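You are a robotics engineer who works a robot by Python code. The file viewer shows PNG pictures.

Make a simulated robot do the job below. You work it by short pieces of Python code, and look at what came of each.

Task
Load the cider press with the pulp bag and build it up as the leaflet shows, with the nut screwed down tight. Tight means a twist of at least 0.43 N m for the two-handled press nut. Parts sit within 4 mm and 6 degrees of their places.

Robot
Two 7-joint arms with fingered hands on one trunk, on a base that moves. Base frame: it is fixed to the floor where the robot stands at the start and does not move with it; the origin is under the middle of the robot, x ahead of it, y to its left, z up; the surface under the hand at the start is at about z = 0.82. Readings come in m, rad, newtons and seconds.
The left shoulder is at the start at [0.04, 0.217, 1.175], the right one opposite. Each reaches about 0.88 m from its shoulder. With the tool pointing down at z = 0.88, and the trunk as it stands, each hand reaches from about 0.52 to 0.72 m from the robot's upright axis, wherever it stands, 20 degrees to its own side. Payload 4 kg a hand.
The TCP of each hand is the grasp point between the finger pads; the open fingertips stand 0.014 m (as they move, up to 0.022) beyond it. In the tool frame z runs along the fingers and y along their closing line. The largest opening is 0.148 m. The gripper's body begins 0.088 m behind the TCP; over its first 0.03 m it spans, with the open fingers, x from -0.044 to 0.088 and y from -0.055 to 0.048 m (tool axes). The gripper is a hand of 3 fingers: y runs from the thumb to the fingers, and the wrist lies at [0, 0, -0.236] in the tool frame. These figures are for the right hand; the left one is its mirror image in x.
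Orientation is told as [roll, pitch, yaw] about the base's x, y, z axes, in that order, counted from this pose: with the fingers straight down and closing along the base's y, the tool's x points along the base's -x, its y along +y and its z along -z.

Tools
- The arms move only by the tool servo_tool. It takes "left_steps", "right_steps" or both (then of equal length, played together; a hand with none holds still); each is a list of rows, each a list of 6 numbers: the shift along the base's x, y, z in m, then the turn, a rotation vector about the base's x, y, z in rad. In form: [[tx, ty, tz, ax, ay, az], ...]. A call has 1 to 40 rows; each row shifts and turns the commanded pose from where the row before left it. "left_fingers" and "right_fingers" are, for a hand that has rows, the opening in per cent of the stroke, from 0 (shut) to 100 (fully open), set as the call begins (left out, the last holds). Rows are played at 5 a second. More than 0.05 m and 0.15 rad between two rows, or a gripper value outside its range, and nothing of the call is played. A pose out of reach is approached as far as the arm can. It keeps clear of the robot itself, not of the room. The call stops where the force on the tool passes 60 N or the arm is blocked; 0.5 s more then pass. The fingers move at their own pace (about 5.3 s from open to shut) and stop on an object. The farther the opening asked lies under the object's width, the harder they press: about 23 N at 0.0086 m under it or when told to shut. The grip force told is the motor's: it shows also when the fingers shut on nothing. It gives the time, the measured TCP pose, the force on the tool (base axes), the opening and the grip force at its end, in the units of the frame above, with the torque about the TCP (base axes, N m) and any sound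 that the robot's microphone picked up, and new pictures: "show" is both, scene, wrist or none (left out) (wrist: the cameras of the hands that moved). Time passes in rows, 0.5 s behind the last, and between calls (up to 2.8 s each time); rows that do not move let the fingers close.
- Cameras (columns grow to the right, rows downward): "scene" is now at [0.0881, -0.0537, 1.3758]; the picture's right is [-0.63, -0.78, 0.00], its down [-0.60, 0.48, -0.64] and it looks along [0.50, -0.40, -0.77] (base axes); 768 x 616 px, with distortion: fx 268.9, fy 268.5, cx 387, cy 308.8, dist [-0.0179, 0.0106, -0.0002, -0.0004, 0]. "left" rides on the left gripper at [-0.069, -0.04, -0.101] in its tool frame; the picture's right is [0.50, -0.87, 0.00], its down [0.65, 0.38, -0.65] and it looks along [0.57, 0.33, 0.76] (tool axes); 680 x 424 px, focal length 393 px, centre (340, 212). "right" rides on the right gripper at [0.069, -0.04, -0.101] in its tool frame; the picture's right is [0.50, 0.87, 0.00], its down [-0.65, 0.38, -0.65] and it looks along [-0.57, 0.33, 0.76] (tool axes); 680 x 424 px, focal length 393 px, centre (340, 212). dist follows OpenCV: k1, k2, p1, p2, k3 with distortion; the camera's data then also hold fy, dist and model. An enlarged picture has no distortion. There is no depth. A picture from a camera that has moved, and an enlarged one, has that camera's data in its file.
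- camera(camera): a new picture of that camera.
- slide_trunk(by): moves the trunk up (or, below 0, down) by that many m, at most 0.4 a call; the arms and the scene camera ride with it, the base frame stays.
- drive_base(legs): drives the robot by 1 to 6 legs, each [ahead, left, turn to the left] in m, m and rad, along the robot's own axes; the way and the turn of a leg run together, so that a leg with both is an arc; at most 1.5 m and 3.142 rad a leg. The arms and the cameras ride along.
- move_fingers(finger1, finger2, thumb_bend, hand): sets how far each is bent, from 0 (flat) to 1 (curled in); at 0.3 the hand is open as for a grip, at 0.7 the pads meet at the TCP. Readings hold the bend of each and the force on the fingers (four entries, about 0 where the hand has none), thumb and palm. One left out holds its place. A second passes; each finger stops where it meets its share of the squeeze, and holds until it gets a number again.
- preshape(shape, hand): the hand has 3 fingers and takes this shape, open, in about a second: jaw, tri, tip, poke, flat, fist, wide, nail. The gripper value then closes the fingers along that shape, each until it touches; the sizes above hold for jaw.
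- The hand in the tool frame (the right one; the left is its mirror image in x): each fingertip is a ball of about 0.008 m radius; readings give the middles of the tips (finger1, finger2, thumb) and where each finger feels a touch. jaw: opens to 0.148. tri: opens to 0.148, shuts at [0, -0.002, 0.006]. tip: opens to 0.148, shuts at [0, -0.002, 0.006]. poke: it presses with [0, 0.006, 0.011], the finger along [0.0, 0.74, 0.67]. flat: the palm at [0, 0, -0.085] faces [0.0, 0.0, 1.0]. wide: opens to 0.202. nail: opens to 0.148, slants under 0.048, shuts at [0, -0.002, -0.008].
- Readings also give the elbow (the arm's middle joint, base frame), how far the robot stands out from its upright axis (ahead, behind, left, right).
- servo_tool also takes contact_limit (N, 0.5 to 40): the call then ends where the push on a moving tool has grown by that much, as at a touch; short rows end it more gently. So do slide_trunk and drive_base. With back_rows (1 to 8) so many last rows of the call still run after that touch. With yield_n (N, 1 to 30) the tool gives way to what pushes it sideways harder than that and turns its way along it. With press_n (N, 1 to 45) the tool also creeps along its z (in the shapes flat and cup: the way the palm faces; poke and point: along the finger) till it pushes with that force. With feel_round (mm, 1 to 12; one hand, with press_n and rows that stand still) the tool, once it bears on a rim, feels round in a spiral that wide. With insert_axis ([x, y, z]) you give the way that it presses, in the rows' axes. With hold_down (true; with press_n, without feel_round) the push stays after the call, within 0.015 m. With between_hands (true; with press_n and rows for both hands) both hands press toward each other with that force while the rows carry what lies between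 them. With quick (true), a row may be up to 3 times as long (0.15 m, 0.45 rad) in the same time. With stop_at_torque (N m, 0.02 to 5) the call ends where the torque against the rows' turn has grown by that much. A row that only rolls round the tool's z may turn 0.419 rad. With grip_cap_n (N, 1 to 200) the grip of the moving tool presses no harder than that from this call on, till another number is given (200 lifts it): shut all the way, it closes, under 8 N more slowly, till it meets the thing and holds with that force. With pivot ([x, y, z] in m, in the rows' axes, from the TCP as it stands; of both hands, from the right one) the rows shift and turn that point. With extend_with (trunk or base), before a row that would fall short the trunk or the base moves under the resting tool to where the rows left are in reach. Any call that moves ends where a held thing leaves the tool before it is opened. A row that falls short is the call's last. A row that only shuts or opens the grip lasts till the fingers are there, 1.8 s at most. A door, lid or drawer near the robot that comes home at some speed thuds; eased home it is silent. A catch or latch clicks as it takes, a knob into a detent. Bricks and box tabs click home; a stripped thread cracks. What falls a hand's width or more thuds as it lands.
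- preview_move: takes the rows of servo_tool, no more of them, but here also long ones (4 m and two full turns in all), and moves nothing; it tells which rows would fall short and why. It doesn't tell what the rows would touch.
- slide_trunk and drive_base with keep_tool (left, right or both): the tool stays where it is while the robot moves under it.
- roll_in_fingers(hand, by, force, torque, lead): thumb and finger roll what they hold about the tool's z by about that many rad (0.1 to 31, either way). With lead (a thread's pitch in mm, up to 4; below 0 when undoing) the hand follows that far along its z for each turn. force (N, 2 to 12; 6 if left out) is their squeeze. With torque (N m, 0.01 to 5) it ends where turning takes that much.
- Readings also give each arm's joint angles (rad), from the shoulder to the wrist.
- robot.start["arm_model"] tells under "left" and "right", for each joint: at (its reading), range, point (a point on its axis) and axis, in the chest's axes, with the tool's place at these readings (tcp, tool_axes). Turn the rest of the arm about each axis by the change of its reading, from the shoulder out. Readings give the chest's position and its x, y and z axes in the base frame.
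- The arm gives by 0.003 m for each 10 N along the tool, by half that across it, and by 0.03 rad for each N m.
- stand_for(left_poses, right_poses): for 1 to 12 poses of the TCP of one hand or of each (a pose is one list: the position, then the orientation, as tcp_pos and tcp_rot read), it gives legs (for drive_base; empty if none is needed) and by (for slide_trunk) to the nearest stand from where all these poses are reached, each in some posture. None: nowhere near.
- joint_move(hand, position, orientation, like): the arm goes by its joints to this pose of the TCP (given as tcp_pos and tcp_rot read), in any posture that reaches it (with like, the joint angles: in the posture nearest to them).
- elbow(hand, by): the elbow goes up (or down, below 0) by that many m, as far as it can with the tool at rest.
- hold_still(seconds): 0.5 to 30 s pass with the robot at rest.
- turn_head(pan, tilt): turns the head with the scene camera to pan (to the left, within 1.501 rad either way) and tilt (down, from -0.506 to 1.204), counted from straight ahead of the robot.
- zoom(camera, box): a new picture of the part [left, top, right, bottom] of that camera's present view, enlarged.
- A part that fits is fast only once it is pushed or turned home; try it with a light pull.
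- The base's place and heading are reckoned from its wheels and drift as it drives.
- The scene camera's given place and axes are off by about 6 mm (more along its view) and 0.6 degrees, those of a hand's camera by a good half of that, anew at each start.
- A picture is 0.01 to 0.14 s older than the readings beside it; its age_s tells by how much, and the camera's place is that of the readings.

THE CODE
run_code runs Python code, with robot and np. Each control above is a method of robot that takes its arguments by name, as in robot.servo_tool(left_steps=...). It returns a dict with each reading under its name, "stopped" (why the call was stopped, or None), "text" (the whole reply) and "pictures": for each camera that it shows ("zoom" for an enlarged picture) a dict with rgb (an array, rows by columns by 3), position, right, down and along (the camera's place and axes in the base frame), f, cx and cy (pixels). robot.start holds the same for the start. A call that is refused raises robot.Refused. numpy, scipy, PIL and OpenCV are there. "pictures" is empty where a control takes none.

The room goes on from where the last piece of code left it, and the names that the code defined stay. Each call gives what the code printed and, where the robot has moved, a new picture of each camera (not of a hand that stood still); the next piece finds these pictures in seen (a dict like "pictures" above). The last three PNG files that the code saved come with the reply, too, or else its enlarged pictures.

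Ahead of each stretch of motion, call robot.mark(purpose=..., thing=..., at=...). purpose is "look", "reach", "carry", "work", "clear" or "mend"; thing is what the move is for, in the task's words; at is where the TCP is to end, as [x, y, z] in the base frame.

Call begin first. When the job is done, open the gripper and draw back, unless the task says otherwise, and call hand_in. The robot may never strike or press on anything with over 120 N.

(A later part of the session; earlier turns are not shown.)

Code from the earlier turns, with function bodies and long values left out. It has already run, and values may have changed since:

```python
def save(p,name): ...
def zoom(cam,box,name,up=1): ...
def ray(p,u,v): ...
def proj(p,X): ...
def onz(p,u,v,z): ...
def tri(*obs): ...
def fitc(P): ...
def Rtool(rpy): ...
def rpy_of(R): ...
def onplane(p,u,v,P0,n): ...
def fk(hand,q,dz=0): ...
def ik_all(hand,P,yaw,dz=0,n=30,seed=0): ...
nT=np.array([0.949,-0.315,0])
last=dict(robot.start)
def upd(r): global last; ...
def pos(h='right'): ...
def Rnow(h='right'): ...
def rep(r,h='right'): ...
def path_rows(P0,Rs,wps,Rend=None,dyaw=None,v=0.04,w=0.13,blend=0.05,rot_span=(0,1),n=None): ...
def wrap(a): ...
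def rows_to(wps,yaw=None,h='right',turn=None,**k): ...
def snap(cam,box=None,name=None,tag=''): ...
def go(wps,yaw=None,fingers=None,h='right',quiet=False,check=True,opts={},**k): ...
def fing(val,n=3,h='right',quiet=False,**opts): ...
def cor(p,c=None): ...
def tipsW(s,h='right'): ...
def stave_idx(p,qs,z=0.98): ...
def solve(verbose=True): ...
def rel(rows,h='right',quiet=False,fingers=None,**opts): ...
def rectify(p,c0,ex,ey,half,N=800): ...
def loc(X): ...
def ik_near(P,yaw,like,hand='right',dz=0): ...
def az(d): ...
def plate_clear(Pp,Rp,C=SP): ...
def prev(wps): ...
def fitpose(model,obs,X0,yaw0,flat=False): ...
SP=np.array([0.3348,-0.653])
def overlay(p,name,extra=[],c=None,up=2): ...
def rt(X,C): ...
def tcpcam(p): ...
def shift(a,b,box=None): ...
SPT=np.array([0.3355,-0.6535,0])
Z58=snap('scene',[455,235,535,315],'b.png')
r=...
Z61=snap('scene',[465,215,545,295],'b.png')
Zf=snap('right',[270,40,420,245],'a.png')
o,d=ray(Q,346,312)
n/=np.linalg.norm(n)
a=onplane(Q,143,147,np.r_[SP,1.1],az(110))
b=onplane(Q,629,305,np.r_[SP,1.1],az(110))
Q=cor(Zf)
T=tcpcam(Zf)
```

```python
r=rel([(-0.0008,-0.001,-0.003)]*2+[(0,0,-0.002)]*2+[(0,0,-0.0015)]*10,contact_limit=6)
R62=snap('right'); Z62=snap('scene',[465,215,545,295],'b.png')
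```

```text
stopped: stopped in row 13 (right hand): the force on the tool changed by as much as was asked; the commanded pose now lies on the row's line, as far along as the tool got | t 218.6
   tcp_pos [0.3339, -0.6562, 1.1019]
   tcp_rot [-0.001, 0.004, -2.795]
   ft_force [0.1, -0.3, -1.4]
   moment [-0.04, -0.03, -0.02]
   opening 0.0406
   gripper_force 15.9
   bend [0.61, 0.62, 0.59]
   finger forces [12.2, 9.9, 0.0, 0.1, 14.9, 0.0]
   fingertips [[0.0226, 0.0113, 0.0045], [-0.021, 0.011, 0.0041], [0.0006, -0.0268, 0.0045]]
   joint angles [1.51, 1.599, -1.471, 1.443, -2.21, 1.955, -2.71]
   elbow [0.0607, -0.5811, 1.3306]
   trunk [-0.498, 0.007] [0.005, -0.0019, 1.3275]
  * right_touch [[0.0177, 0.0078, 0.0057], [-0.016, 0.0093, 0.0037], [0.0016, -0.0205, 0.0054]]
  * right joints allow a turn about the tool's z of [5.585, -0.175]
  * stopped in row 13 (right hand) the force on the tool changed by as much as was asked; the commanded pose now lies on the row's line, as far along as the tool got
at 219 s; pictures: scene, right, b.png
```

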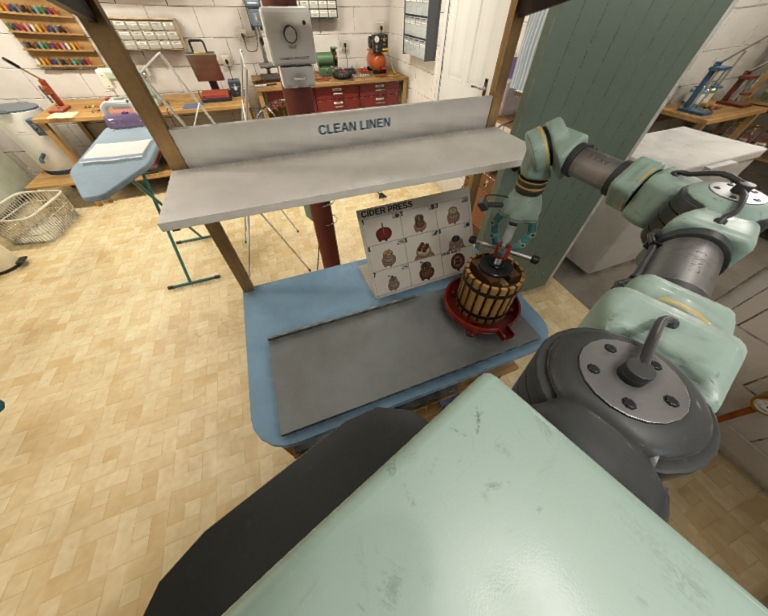

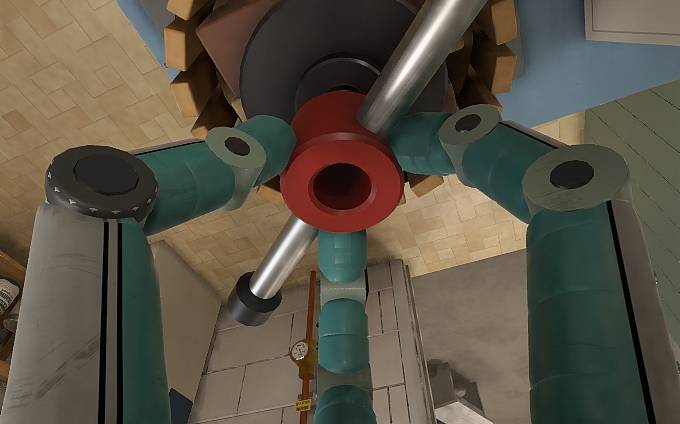

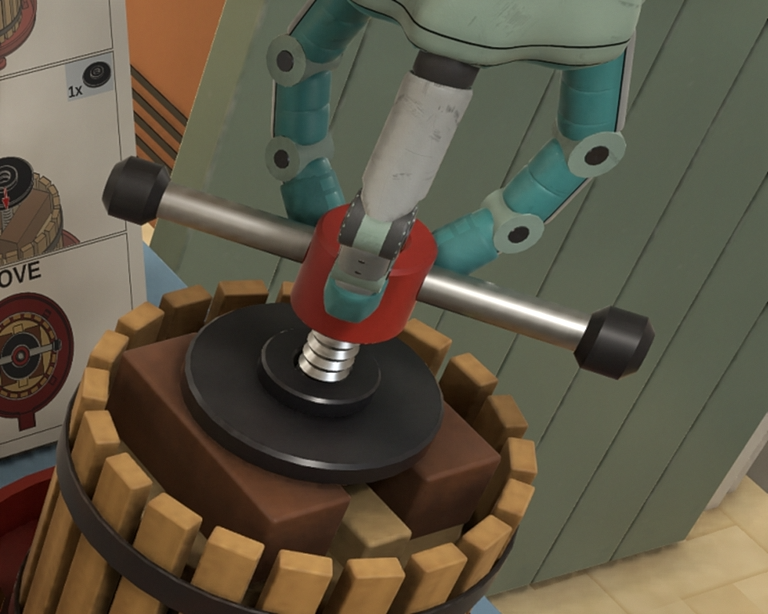

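```python
robot.mark(purpose='work',thing='press nut',at=[0.334,-0.656,1.097])
r=rel([(0,0,0),(0,0,0,0,0,-0.1)]+[(0,0,0,0,0,-0.2)]*12,press_n=4,stop_at_torque=0.3)
R63=snap('right'); Z63=snap('scene',[465,215,545,295],'b.png')
```

```text
stopped: None | t 222.1
   tcp_pos [0.334, -0.6536, 1.1004]
   tcp_rot [0.007, -0.001, 0.987]
   ft_force [-1.5, 3.7, -1.4]
   moment [0.1, 0.01, 0.05]
   opening 0.0395
   gripper_force 16.5
   bend [0.62, 0.61, 0.59]
   finger forces [10.9, 12.7, 0.0, 0.1, 11.7, 0.0]
   fingertips [[0.0212, 0.0115, 0.0056], [-0.0223, 0.0114, 0.0042], [0.0006, -0.0268, 0.0045]]
   joint angles [1.398, 1.595, -1.372, 1.44, -2.204, 1.953, -0.206]
   elbow [0.0627, -0.583, 1.3285]
   trunk [-0.498, 0.007] [0.0026, -0.0002, 1.3275]
  * right_touch [[0.0171, 0.0083, 0.0048], [-0.0176, 0.0106, 0.0048], [-0.0014, -0.0208, 0.0049]]
  * right joints allow a turn about the tool's z of [3.142, -2.793]
at 222 s; pictures: scene, right, b.png
```

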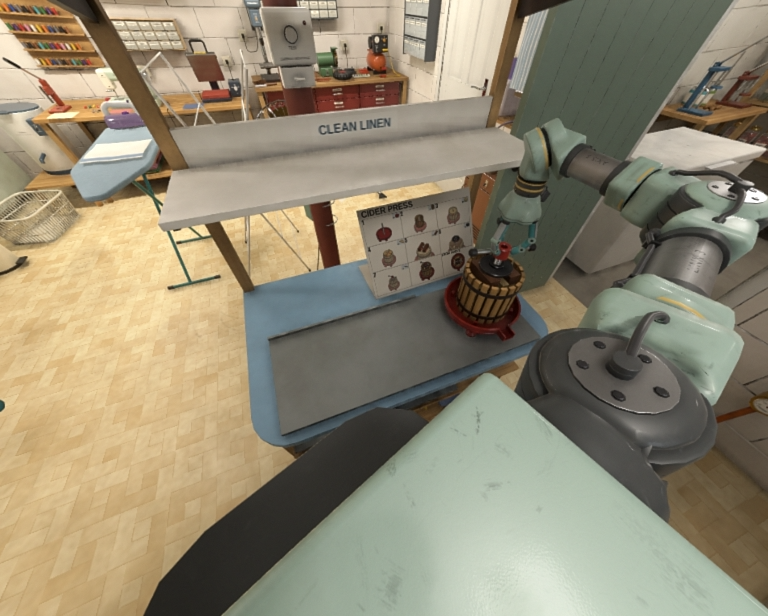

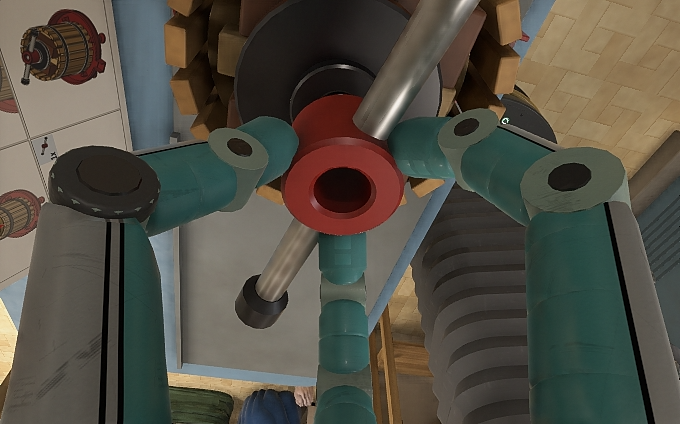

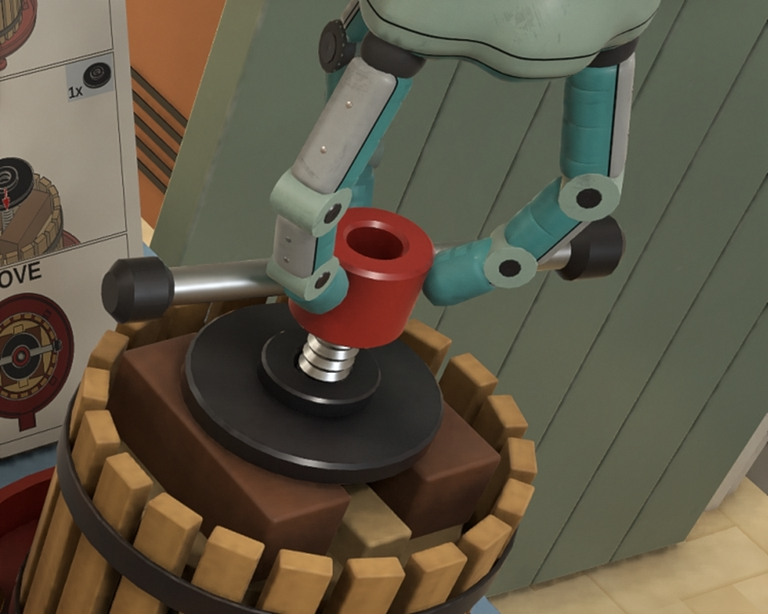

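```python
r=rel([(-0.0003,0.0012,0,0,0,-0.1)]+[(0,0,0,0,0,-0.25)]*11+[(0,0,0,0,0,-0.1),(0,0,0),(0,0,0)],press_n=4,stop_at_torque=0.3)
R64=snap('right'); Z64=snap('scene',[465,215,545,295],'b.png')
```

```text
stopped: None | t 225.4
   tcp_pos [0.3356, -0.6552, 1.098]
   tcp_rot [0.003, 0.007, -1.962]
   ft_force [2.8, 0.3, 0.3]
   moment [-0.02, 0.0, 0.04]
   opening 0.0396
   gripper_force 16.0
   bend [0.61, 0.61, 0.59]
   finger forces [12.3, 12.1, 0.1, 0.1, 12.7, 0.1]
   fingertips [[0.0219, 0.0124, 0.0051], [-0.0223, 0.0114, 0.0042], [0.0006, -0.0268, 0.0045]]
   joint angles [1.281, 1.604, -1.267, 1.45, -2.18, 1.918, 2.763]
   elbow [0.0594, -0.5827, 1.3311]
   trunk [-0.498, 0.007] [0.0042, -0.002, 1.3267]
  * left_mean force [0.12, 0.19, -0.15]
  * right_mean force [3.28, -0.01, -0.72]
  * right_touch [[0.0184, 0.0079, 0.0056], [-0.0176, 0.0101, 0.0051], [-0.001, -0.0214, 0.0047]]
  * right joints allow a turn about the tool's z of [0.175, -5.76]
at 225 s; pictures: scene, right, b.png
```

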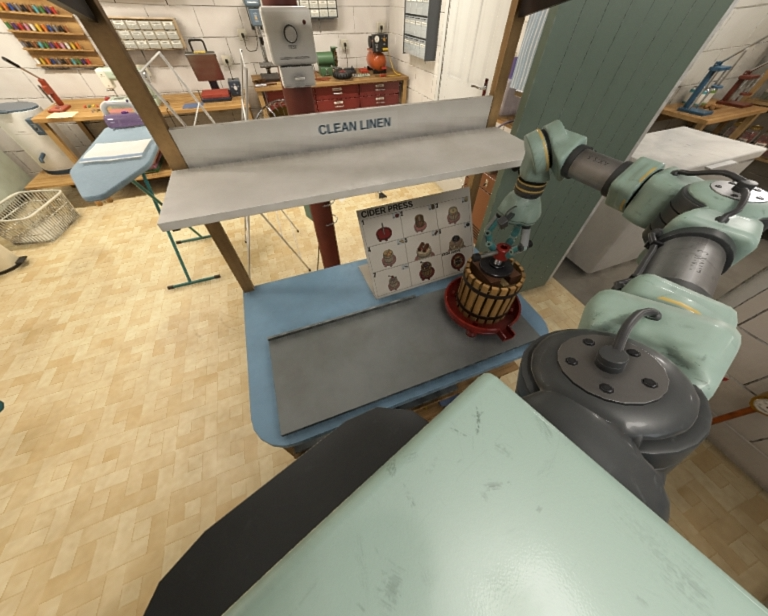

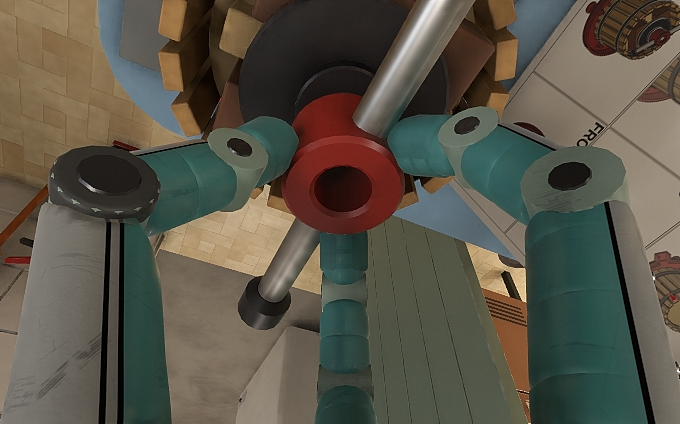

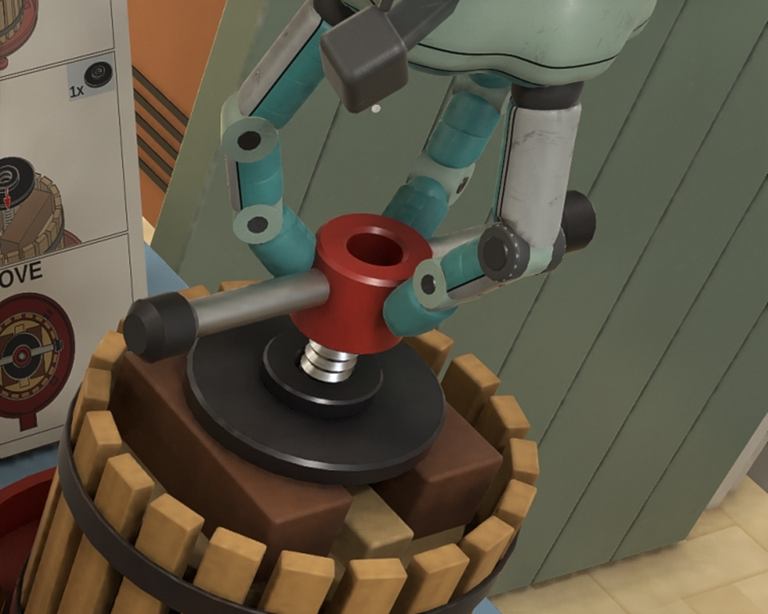

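```python
r=upd(robot.move_fingers(finger1=0.0,finger2=0.35,thumb_bend=0.0,hand='right')); rep(r)
R65=snap('right'); Z65=snap('scene',[440,190,570,320],'b.png')
```

```text
stopped: None | t 226.9
   tcp_pos [0.3343, -0.6554, 1.0958]
   tcp_rot [0.0, 0.005, -1.96]
   ft_force [-0.3, -1.0, -0.1]
   moment [-0.02, -0.06, 0.02]
   opening 0.124
   gripper_force 0.1
   bend [0.36, 0.37, 0.36]
   finger forces [0.1, 0.0, 0.0, 0.0, 0.0, 0.0]
   fingertips [[0.0619, 0.0362, 0.0056], [-0.0606, 0.0345, 0.0056], [0.0004, -0.0889, -0.0012]]
   joint angles [1.278, 1.602, -1.272, 1.447, -2.175, 1.913, 2.759]
   elbow [0.0581, -0.5814, 1.3307]
   trunk [-0.498, 0.007] [0.0037, -0.0017, 1.3268]
  * left_mean force [0.07, 0.06, 0.22]
  * right_mean force [0.7, 0.21, 0.32]
at 227 s; pictures: scene, right, b.png
```

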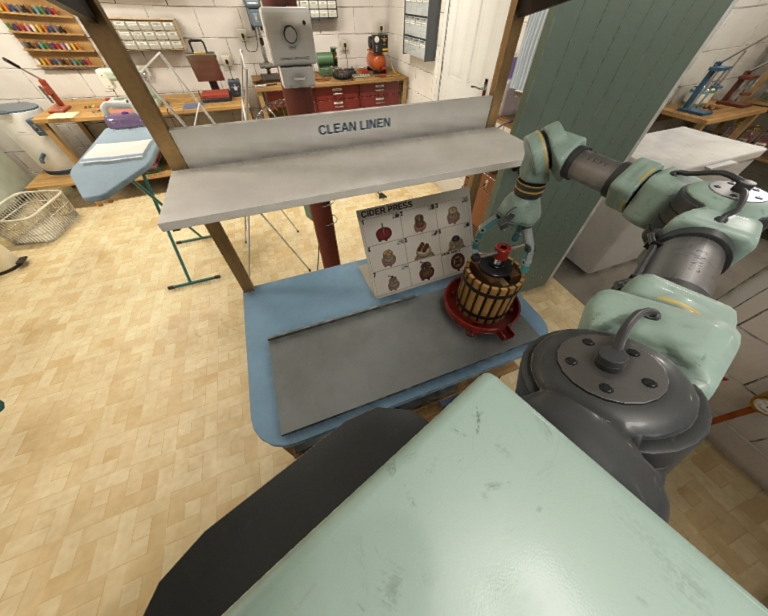

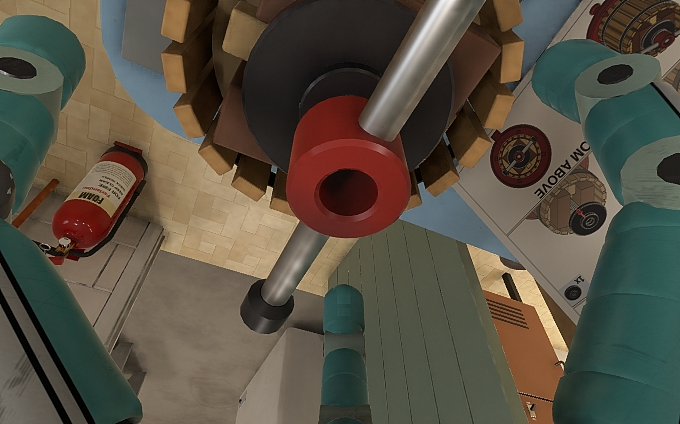

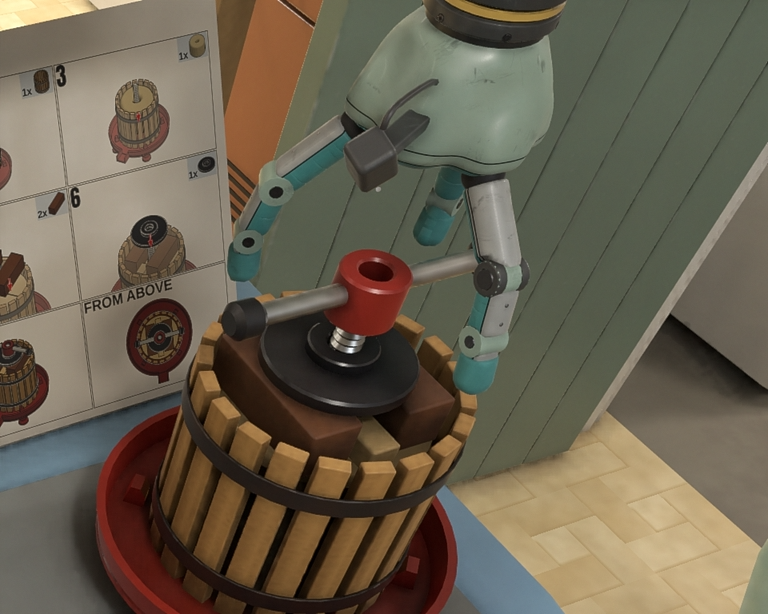

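```python
r=upd(robot.hold_still(seconds=1.5)); rep(r)
R66=snap('right',None,'a.png'); Z66=snap('scene',[440,190,570,320],'b.png')
```

```text
stopped: None | t 228.4
   tcp_pos [0.3345, -0.6553, 1.0958]
   tcp_rot [0.0, 0.005, -1.96]
   ft_force [-0.7, 1.6, 0.6]
   moment [-0.03, -0.01, -0.02]
   opening 0.1763
   gripper_force 0.0
   bend [0.05, 0.35, 0.0]
   finger forces [0.1, 0.0, 0.0, 0.1, 0.1, 0.0]
   fingertips [[0.0949, 0.0544, -0.0103], [-0.0626, 0.0362, 0.006], [-0.0001, -0.1124, -0.0147]]
   joint angles [1.278, 1.602, -1.272, 1.447, -2.175, 1.913, 2.759]
   elbow [0.0581, -0.5814, 1.3307]
   trunk [-0.498, 0.007] [0.0039, -0.0017, 1.3268]
  * left_mean force [-0.15, -0.04, -0.11]
  * right_mean force [-0.11, 0.03, 0.14]
at 228 s; pictures: scene, right, a.png, b.png
```

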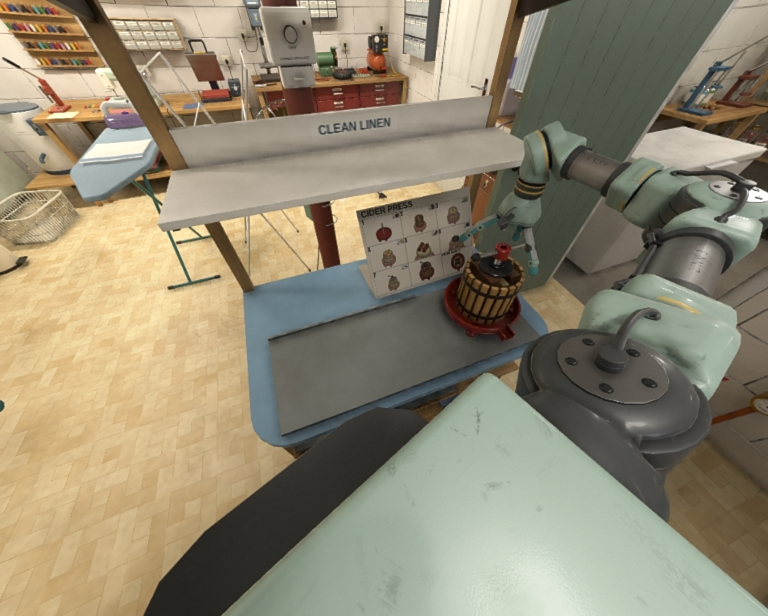

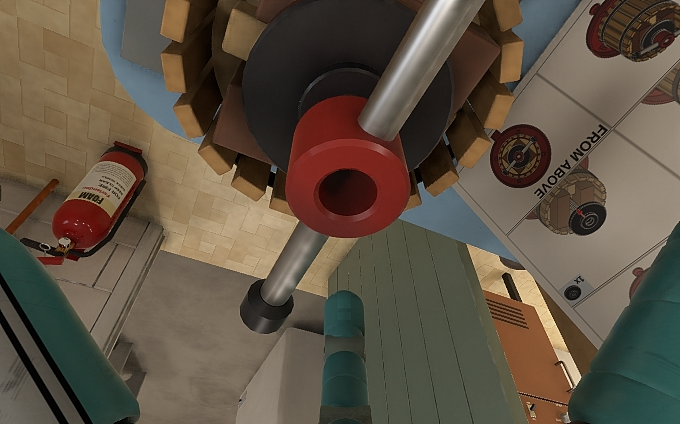

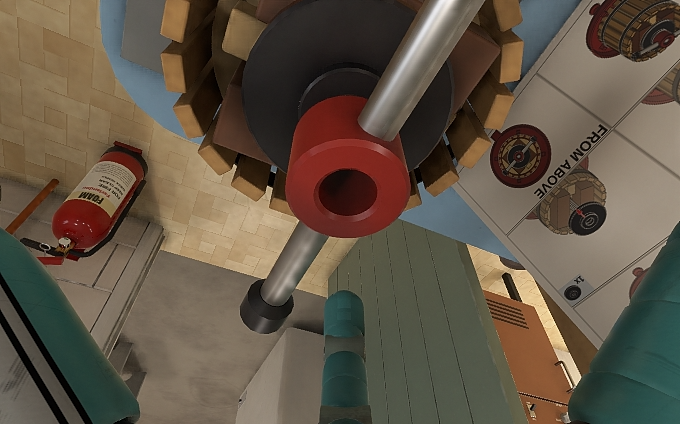

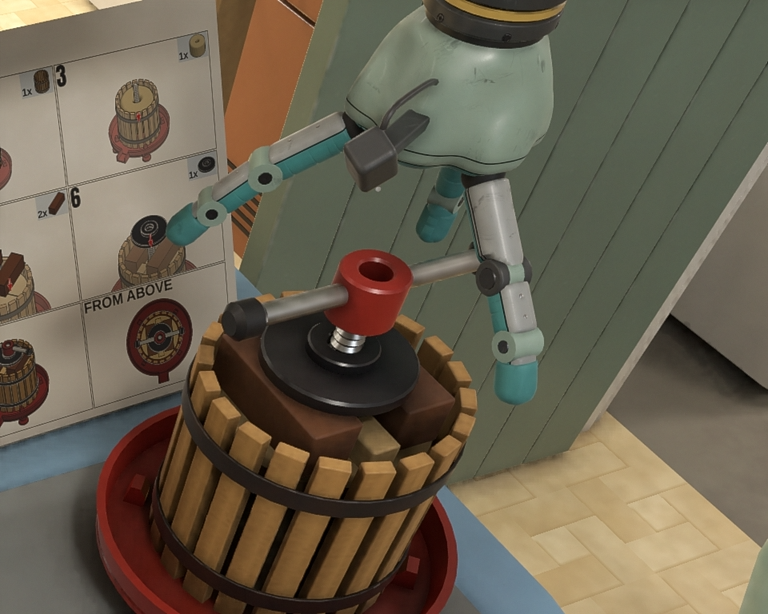

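```python
C=np.array([0.335,-0.6545,0]); Ftool=np.array([-0.0626,0.0362,0.006])
def yawnow(): return np.degrees(last['right_tcp_rot'][2])
def spin_rows(dths,z_end,yaw_end,rho=0.049,lead_in=3,dz_in=0.0):
    y0=yawnow(); tip=pos()+Rtool([0,0,np.radians(y0)])@Ftool; v=tip-C
    r0=np.hypot(v[0],v[1]); th0=np.degrees(np.arctan2(v[1],v[0])); cum=np.r_[0,np.cumsum(dths)]; u=cum/cum[-1]
    P=[];Y=[]
    for i in range(len(cum)):
        a=min(1,i/lead_in); yw=y0+(yaw_end-y0)*u[i]
        t=C+az(th0-cum[i])*(r0+(rho-r0)*a); t[2]=tip[2]+dz_in*a+(z_end-tip[2]-dz_in)*u[i]
        P.append(t-Rtool([0,0,np.radians(yw)])@Ftool); Y.append(np.radians(yw))
    print('start tip angle',th0,'r',r0,'z',tip[2],'max n',max(p@nT for p in P))
    return [[float(x) for x in [*(P[i+1]-P[i]),0,0,Y[i+1]-Y[i]]] for i in range(len(dths))]
rows=spin_rows([2,6,10,16,22]+[25]*12+[16,8],1.0825-0.0045,-62,dz_in=-0.007)
t=robot.preview_move(right_steps=rows)['text']; print(t); assert t.startswith('every')
robot.mark(purpose='work',thing='press nut',at=[float(x) for x in pos()+np.array(rows)[:,:3].sum(0)])
r=rel(rows)
R67=snap('right'); Z67=snap('scene',[440,190,570,320],'b.png')
```

```text
start tip angle -82.73318135830577 r 0.07304107101872122 z 1.0898 max n 0.52386
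every row is in reach
right fingertips at the last pose, as now bent (base frame): [[0.267, -0.554, 1.096], [0.324, -0.702, 1.078], [0.164, -0.716, 1.099]]
stopped: None | t 232.9
   tcp_pos [0.2618, -0.6637, 1.0832]
   tcp_rot [-0.004, 0.006, -1.082]
   ft_force [-0.5, -0.4, -0.2]
   moment [0.0, 0.01, 0.0]
   opening 0.1824
   gripper_force 0.1
   bend [0.0, 0.35, 0.0]
   finger forces [0.0, 0.2, 0.0, 0.1, 0.1, 0.0]
   fingertips [[0.0994, 0.0585, -0.0178], [-0.0597, 0.0415, 0.0074], [-0.0001, -0.1124, -0.0147]]
   joint angles [1.204, 1.789, -1.328, 1.59, -2.033, 1.752, 1.916]
   elbow [-0.0044, -0.5804, 1.3512]
   trunk [-0.498, 0.007] [0.0036, -0.002, 1.3265]
  * right joints allow a turn about the tool's z of [1.047, -4.887]
at 233 s; pictures: scene, right, b.png
```

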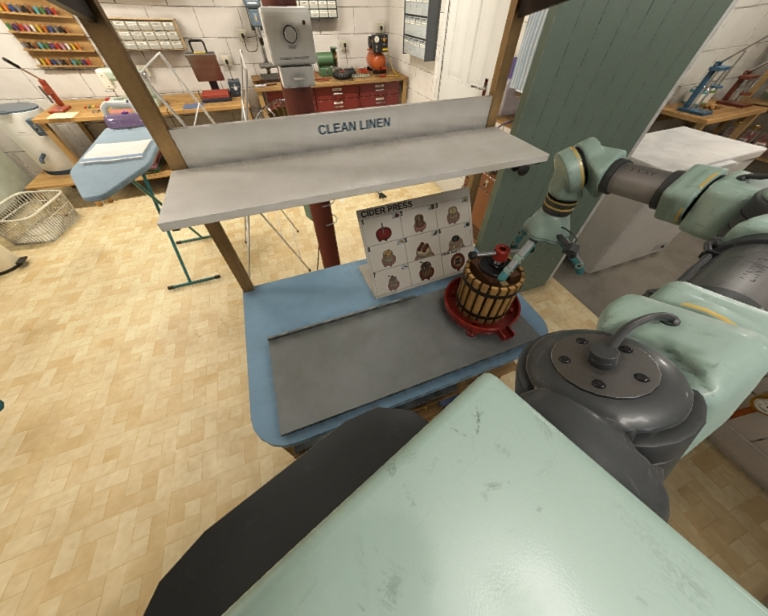

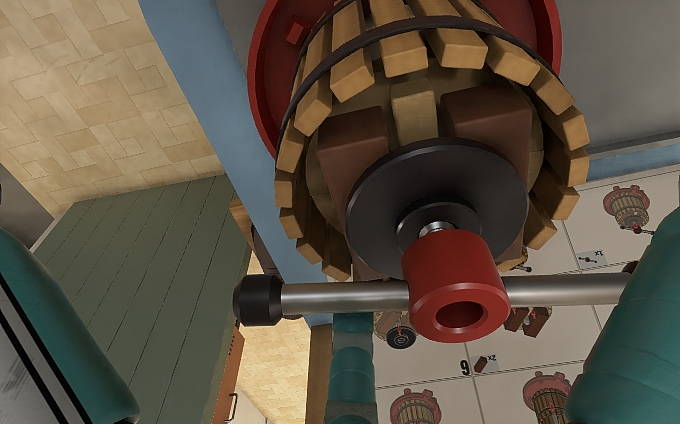

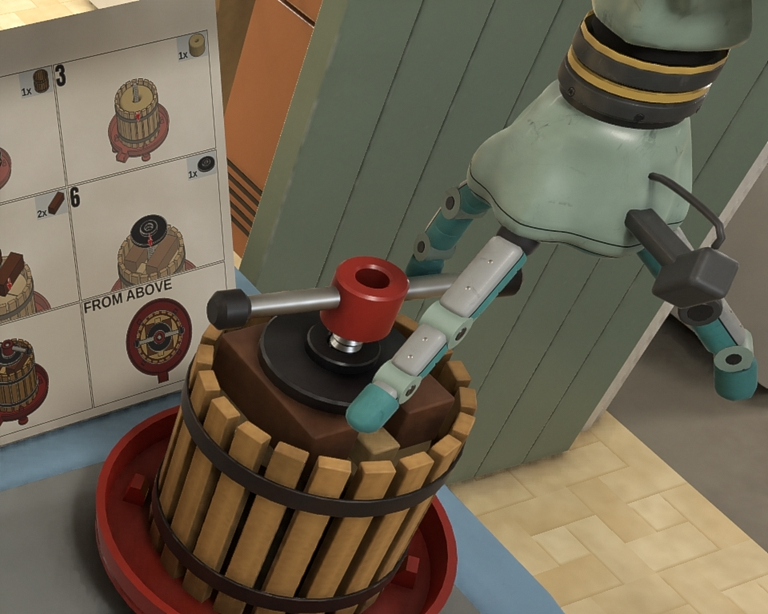

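```python
def zon(p,u,v,c=np.array([0.3338,-0.6528])):
    o,d=ray(cor(p),u,v); t=((c-o[:2])@d[:2])/(d[:2]@d[:2]); return round(o[2]+t*d[2],4)
print(zon(Z66,376,270),zon(Z67,372,278),'boss',zon(Z66,344,343),'spindle top',zon(Z58,431,154))
for nm,box in [('stave',(270,450,400,520)),('tray',(380,560,450,610)),('b2',(290,415,345,455)),('leaflet',(120,300,200,385))]:
    try: print(nm,shift(Z66,Z67,box))
    except Exception as e: print(nm,'fail')
Zg=snap('scene',[478,232,528,282],'a.png')
```

```text
1.1002 1.0944 boss 1.0474 spindle top 1.0763
stave (array([-0.4006, -0.7428], dtype=float32), 0.9765948744181627)
tray (array([ 0.0441, -1.0673], dtype=float32), 0.9940116714866132)
b2 (array([-0.0302, -0.0076], dtype=float32), 0.980407060667456)
leaflet (array([-0.5155, -0.0798], dtype=float32), 0.9789683240212859)
at 233 s; pictures: a.png
```

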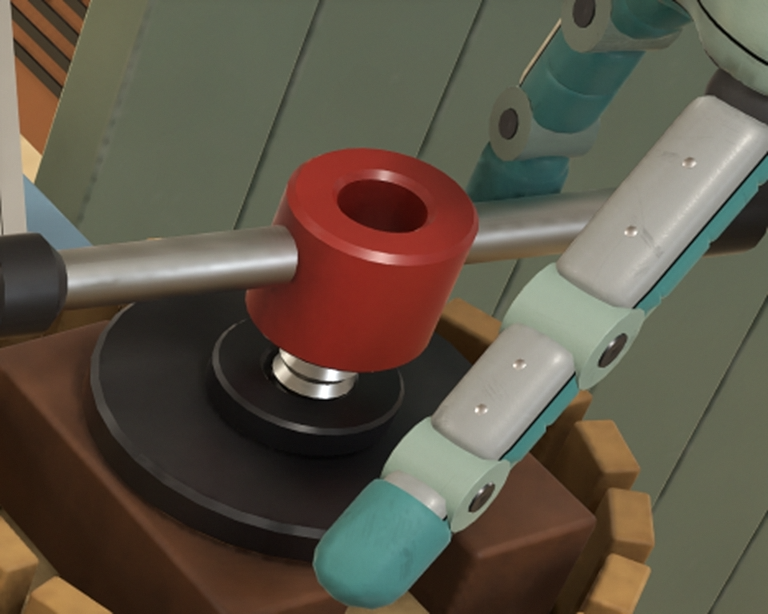

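```python
print('top',zon(Zg,383,202),'bottom',zon(Zg,338,315),'boss',zon(Zg,308,372))
dth=[8,16,24]+[27]*33+[24,16,8]; print(sum(dth)/360,len(dth))
rows=spin_rows(dth,1.0775-0.0135,5)
t=robot.preview_move(right_steps=rows)['text']; print(t); assert t.startswith('every')
robot.mark(purpose='work',thing='press nut',at=[float(x) for x in pos()+np.array(rows)[:,:3].sum(0)])
r=rel(rows)
R68=snap('right'); Z68=snap('scene',[440,190,570,320],'b.png'); Zh=snap('scene',[478,232,528,282],'a.png')
```

```text
top 1.0951 bottom 1.0644 boss 1.0476
2.7416666666666667 39
start tip angle -104.0096323968291 r 0.04892657866368357 z 1.0772 max n 0.5295663636365532
every row is in reach
right fingertips at the last pose, as now bent (base frame): [[0.22, -0.655, 1.087], [0.381, -0.659, 1.062], [0.334, -0.816, 1.085]]
stopped: None | t 241.4
   tcp_pos [0.3242, -0.7035, 1.0677]
   tcp_rot [0.006, 0.009, 0.085]
   ft_force [0.5, 1.2, -0.6]
   moment [-0.02, 0.0, 0.1]
   opening 0.1825
   gripper_force 0.9
   bend [0.0, 0.35, 0.0]
   finger forces [0.0, 1.3, 0.1, 0.0, 0.0, 0.1]
   fingertips [[0.0994, 0.0585, -0.0178], [-0.0656, 0.0281, 0.0058], [-0.0001, -0.1124, -0.0147]]
   joint angles [1.084, 1.562, -1.15, 1.215, -2.129, 1.834, 0.559]
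   elbow [0.0711, -0.5808, 1.3271]
   trunk [-0.498, 0.007] [0.004, -0.0015, 1.3264]
  * right_touch [None, [-0.0625, 0.0241, 0.0002], None]
  * right joints allow a turn about the tool's z of [2.443, -3.491]
at 241 s; pictures: scene, right, b.png, a.png
```

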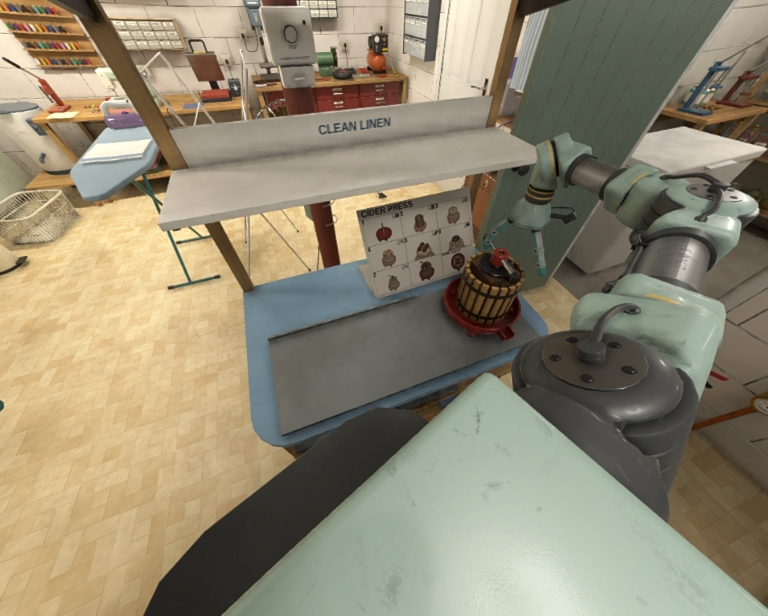

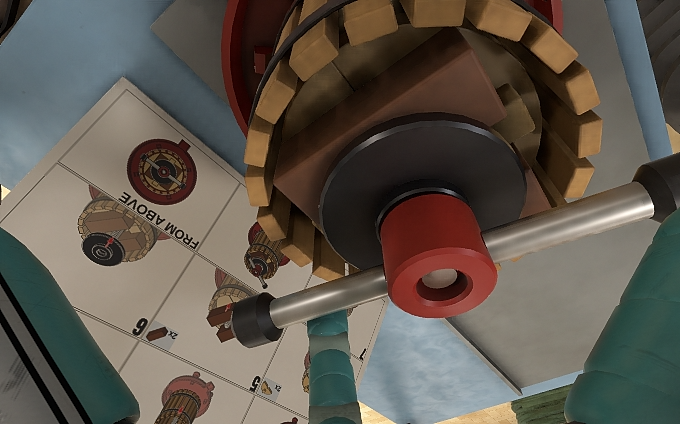

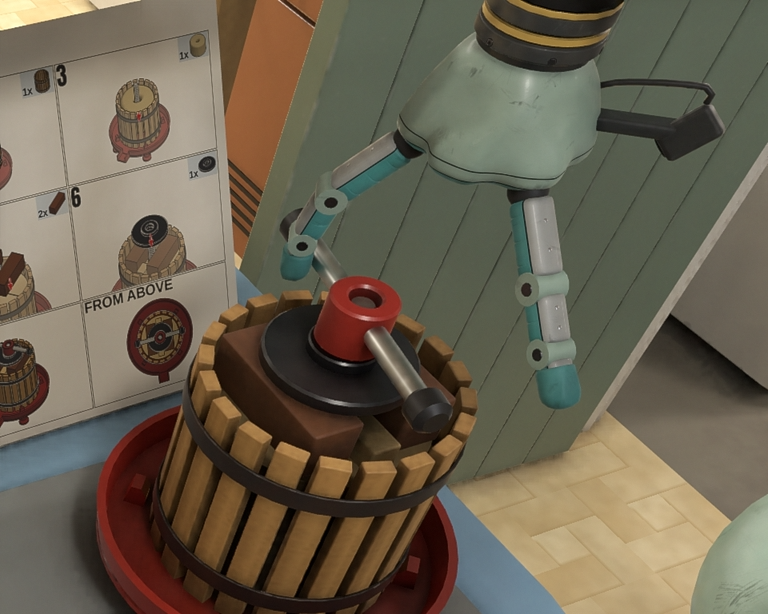

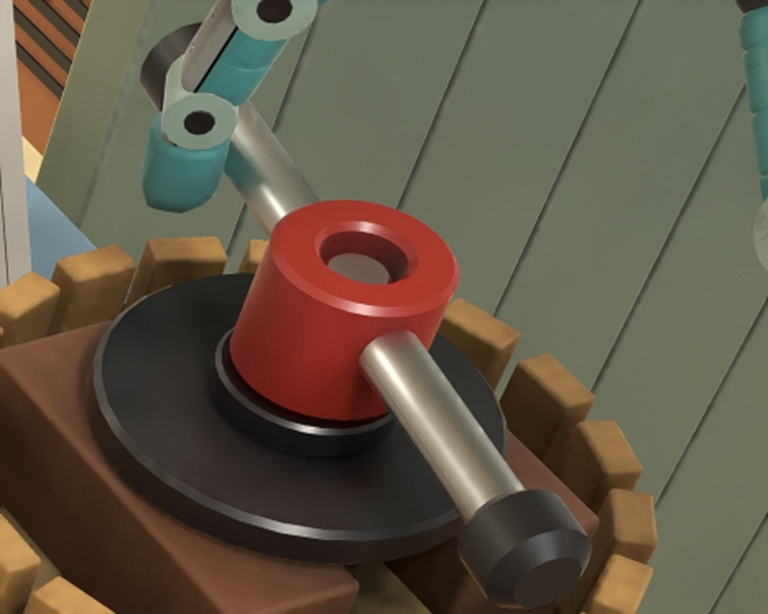

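```python
print('top',zon(Zh,366.5,256),'boss',zon(Zh,311,372))
zt=zon(Zh,366.5,256)
a=onz(cor(R68),256,321,zt-0.0105); b=onz(cor(R68),640,201,zt-0.0105); print(a,b,np.degrees(np.arctan2(*(a-b)[1::-1])))
Zi=snap('right',[360,160,520,330],'a.png')
for nm,box in [('stave',(270,450,400,520)),('tray',(380,560,450,610)),('b2',(290,415,345,455)),('leaflet',(120,300,200,385))]:
    try: print(nm,shift(Z66,Z68,box))
    except Exception as e: print(nm,'fail')
```

```text
top 1.0809 boss 1.0477
[ 0.407  -0.6937  1.0704] [ 0.2734 -0.618   1.0704] -29.505541802232926
stave (array([ 0.5565, -0.2507], dtype=float32), 0.9869504538769005)
tray (array([ 0.2776, -0.0567], dtype=float32), 0.9897019907863295)
b2 (array([ 0.5532, -0.3123], dtype=float32), 0.988800358442122)
leaflet (array([ 0.7645, -0.0531], dtype=float32), 0.9743728814019165)
at 241 s; pictures: a.png
```

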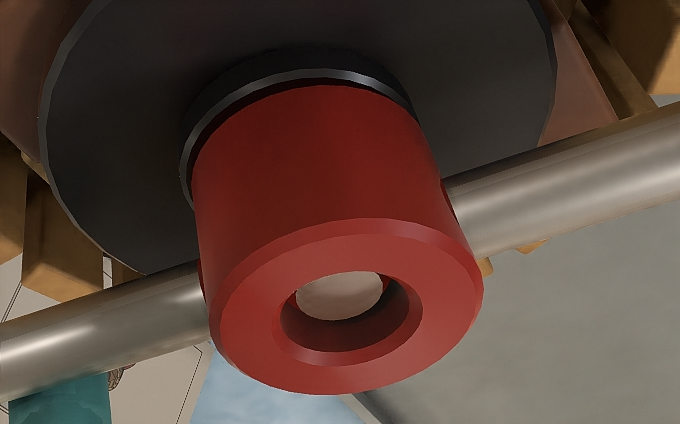

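```python
dth=[8,16,24,26,24,16,8]
rows=spin_rows(dth,1.0605,25)
t=robot.preview_move(right_steps=rows)['text']; print(t); assert t.startswith('every')
robot.mark(purpose='work',thing='press nut',at=[float(x) for x in pos()+np.array(rows)[:,:3].sum(0)])
r=rel(rows)
R69=snap('right'); Zj=snap('scene',[465,225,545,295],'a.png')
```

```text
start tip angle -8.924319138262149 r 0.04909503661411467 z 1.0617 max n 0.5324000073892348
every row is in reach
right fingertips at the last pose, as now bent (base frame): [[0.147, -0.742, 1.086], [0.31, -0.698, 1.062], [0.31, -0.854, 1.083]]
stopped: None | t 243.5
   tcp_pos [0.2626, -0.7525, 1.0678]
   tcp_rot [-0.001, 0.005, 0.429]
   ft_force [2.8, -1.4, 0.9]
   moment [0.04, -0.04, -0.08]
   opening 0.1819
   gripper_force 0.6
   bend [0.0, 0.36, 0.0]
   finger forces [0.0, 1.6, 0.0, 0.0, 0.0, 0.0]
   fingertips [[0.0994, 0.0585, -0.0178], [-0.0675, 0.0247, 0.0057], [-0.0001, -0.1124, -0.0147]]
   joint angles [1.025, 1.672, -1.206, 1.131, -1.977, 1.719, 0.075]
   elbow [0.0376, -0.5824, 1.3386]
   trunk [-0.498, 0.007] [0.004, -0.0021, 1.3264]
  * right_touch [None, [-0.0654, 0.0317, 0.0008], None]
  * right joints allow a turn about the tool's z of [2.967, -2.967]
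at 244 s; pictures: scene, right, a.png
```

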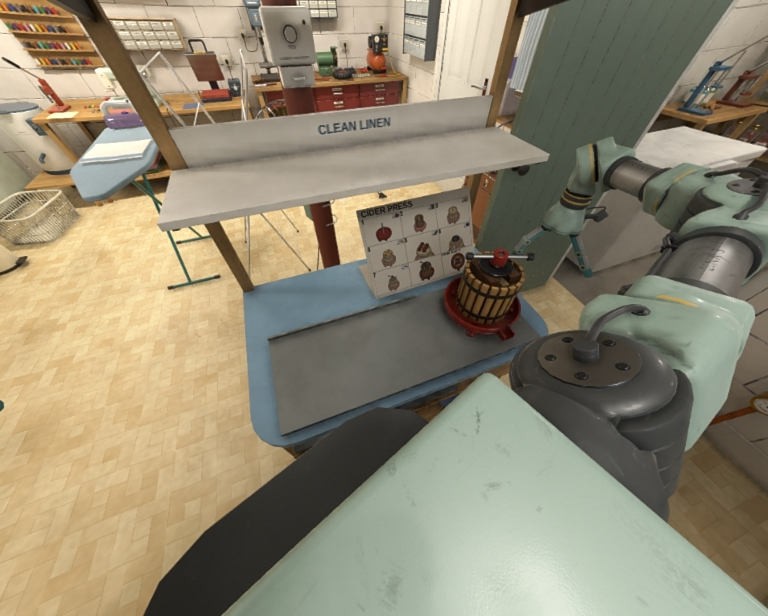

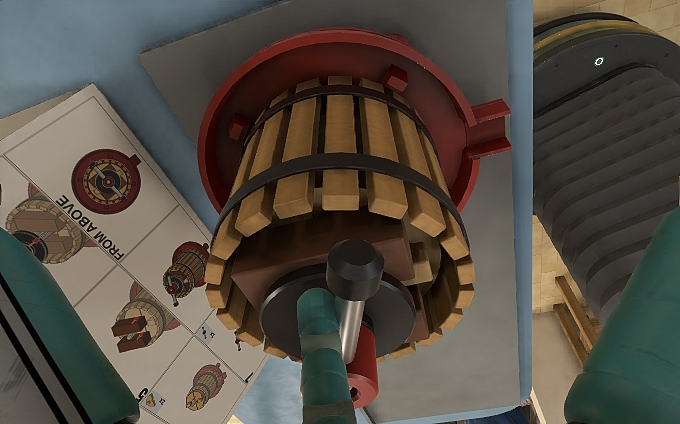

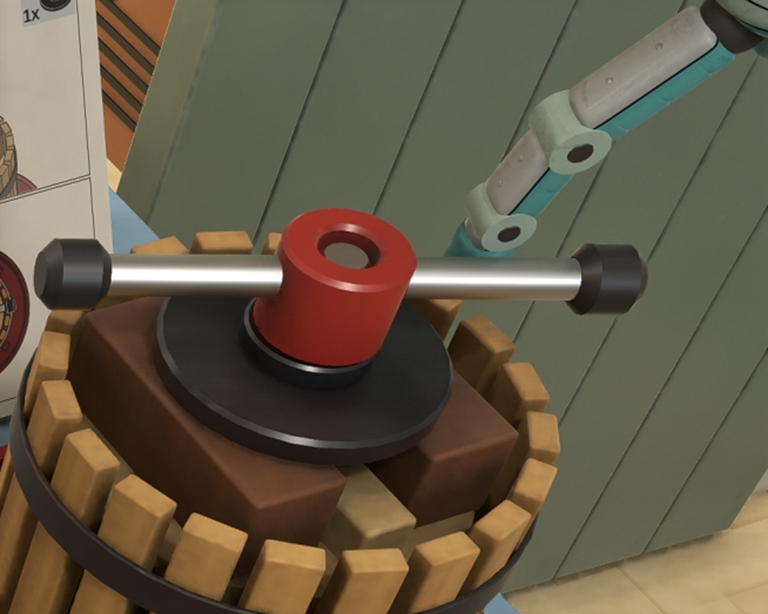

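```python
zt=zon(Zj,349.5,246); a=onz(cor(Zj),72,274,zt-0.0105); b=onz(cor(Zj),612,279,zt-0.0105); ha=np.degrees(np.arctan2(*(a-b)[1::-1])); print(zt,ha)
b2=onz(cor(R69),355,270,zt-0.0105); print(np.degrees(np.arctan2(*(np.r_[0.3338,-0.6528]-b2[:2])[::-1])))
robot.mark(purpose='reach',thing='press nut',at=[0.3345,-0.655,1.076])
r=rel([(0.002,-0.002,0.004),(0.003,-0.003,0.012),(0.002,0,0.014),(0.003,0.003,0.01)],quiet=True)
yw=ha+120
r=go([(0.3345,-0.655,1.108)],yaw=yw,turn=1,v=0.02,w=0.135,fingers=45)
R70=snap('right'); Zk=snap('scene',[465,225,545,295],'a.png')
```

```text
1.0802 50.17542020969386
49.88813464547425
stopped: None | t 249.5
   tcp_pos [0.3347, -0.6548, 1.1064]
   tcp_rot [0.002, -0.002, 2.974]
   ft_force [-0.7, 0.0, -0.2]
   moment [0.0, -0.01, -0.01]
   opening 0.0659
   gripper_force 0.0
   bend [0.52, 0.52, 0.52]
   finger forces [0.1, 0.0, 0.1, 0.1, 0.1, 0.0]
   fingertips [[0.0351, 0.02, 0.0059], [-0.0368, 0.0195, 0.0053], [0.0002, -0.0413, 0.0059]]
   joint angles [0.888, 1.6, -0.859, 1.443, -2.197, 1.957, -2.192]
   elbow [0.0608, -0.5825, 1.3374]
   trunk [-0.498, 0.008] [0.0039, -0.0017, 1.3264]
  * right joints allow a turn about the tool's z of [5.061, -0.698]
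at 250 s; pictures: scene, right, a.png
```

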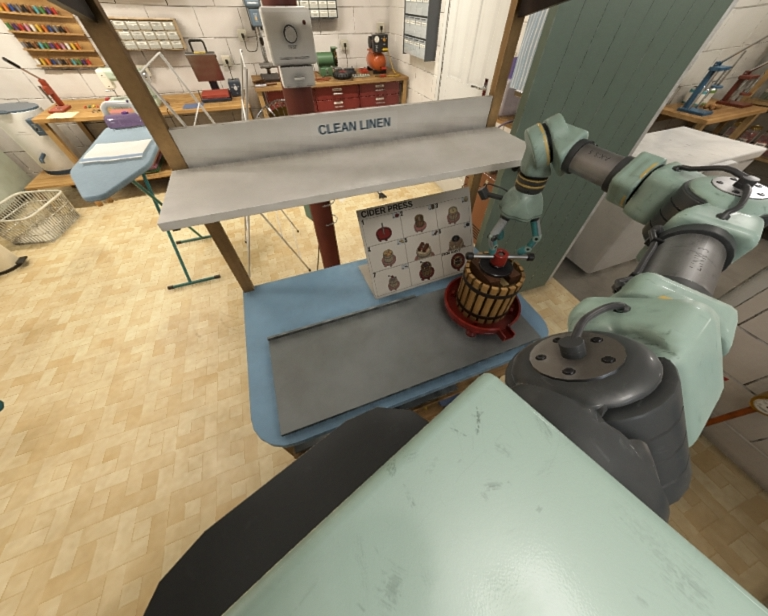

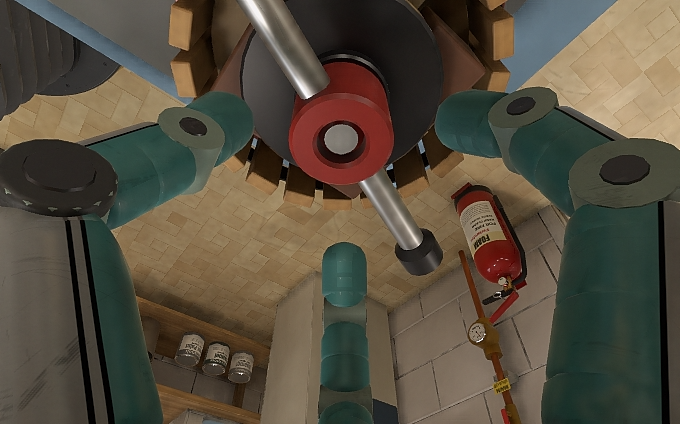

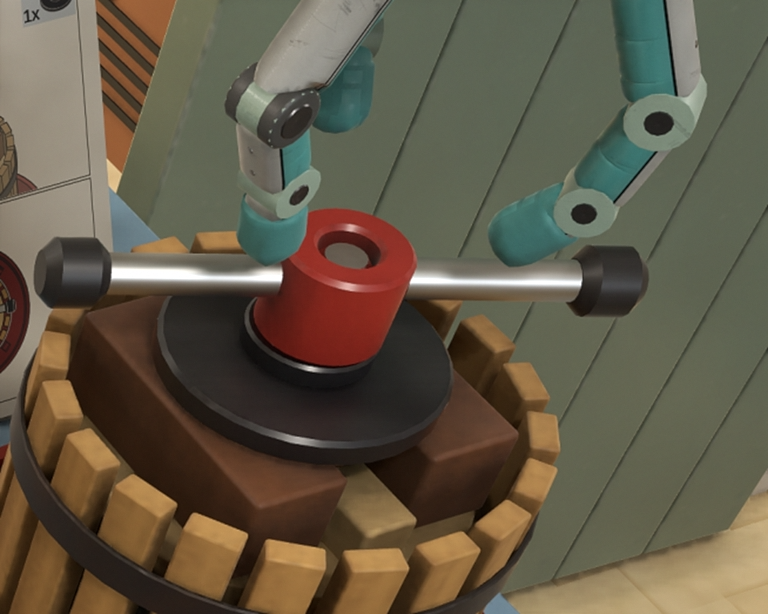

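```python
T=tcpcam(R70); w=onz(cor(R70),341.5,141.5,1.0802); s=onz(cor(R70),341.5,139,1.0763); print(T,w-T,s-T)
d=(w-T); assert np.linalg.norm(d[:2])<0.004
r=rel([(d[0]/2,d[1]/2,-0.006),(d[0]/2,d[1]/2,-0.009),(0,0,-0.008),(0,0,-0.0045),(0,0,-0.002)],contact_limit=4,quiet=True)
assert r['stopped'] is None
r=fing(0,n=6,grip_cap_n=200)
R71=snap('right'); Zl0=snap('scene',[440,215,550,345],'a.png')
```

```text
[ 0.3372 -0.6564  1.1082] [-0.0001  0.0014 -0.028 ] [-0.0013  0.0009 -0.0319]
stopped: None | t 254.1
   tcp_pos [0.3347, -0.6538, 1.0754]
   tcp_rot [0.001, -0.002, 2.976]
   ft_force [-0.1, 2.4, 0.5]
   moment [0.0, 0.0, 0.05]
   opening 0.035
   gripper_force 23.0
   bend [0.61, 0.61, 0.61]
   finger forces [20.8, 18.6, 0.0, 0.0, 22.0, 0.0]
   fingertips [[0.0215, 0.0122, 0.0062], [-0.021, 0.0122, 0.0049], [0.0007, -0.0241, 0.0053]]
   joint angles [0.84, 1.604, -0.915, 1.452, -2.108, 1.81, -2.119]
   elbow [0.0635, -0.583, 1.3347]
   trunk [-0.498, 0.008] [0.004, -0.0014, 1.3264]
  * left_mean force [-0.02, -0.08, 0.04]
  * right_mean force [-0.06, 0.96, 0.11]
  * right_touch [[0.0178, 0.0107, 0.0057], [-0.017, 0.0101, 0.0048], [0.0007, -0.0193, 0.0051]]
  * right joints allow a turn about the tool's z of [5.061, -0.873]
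at 254 s; pictures: scene, right, a.png
```

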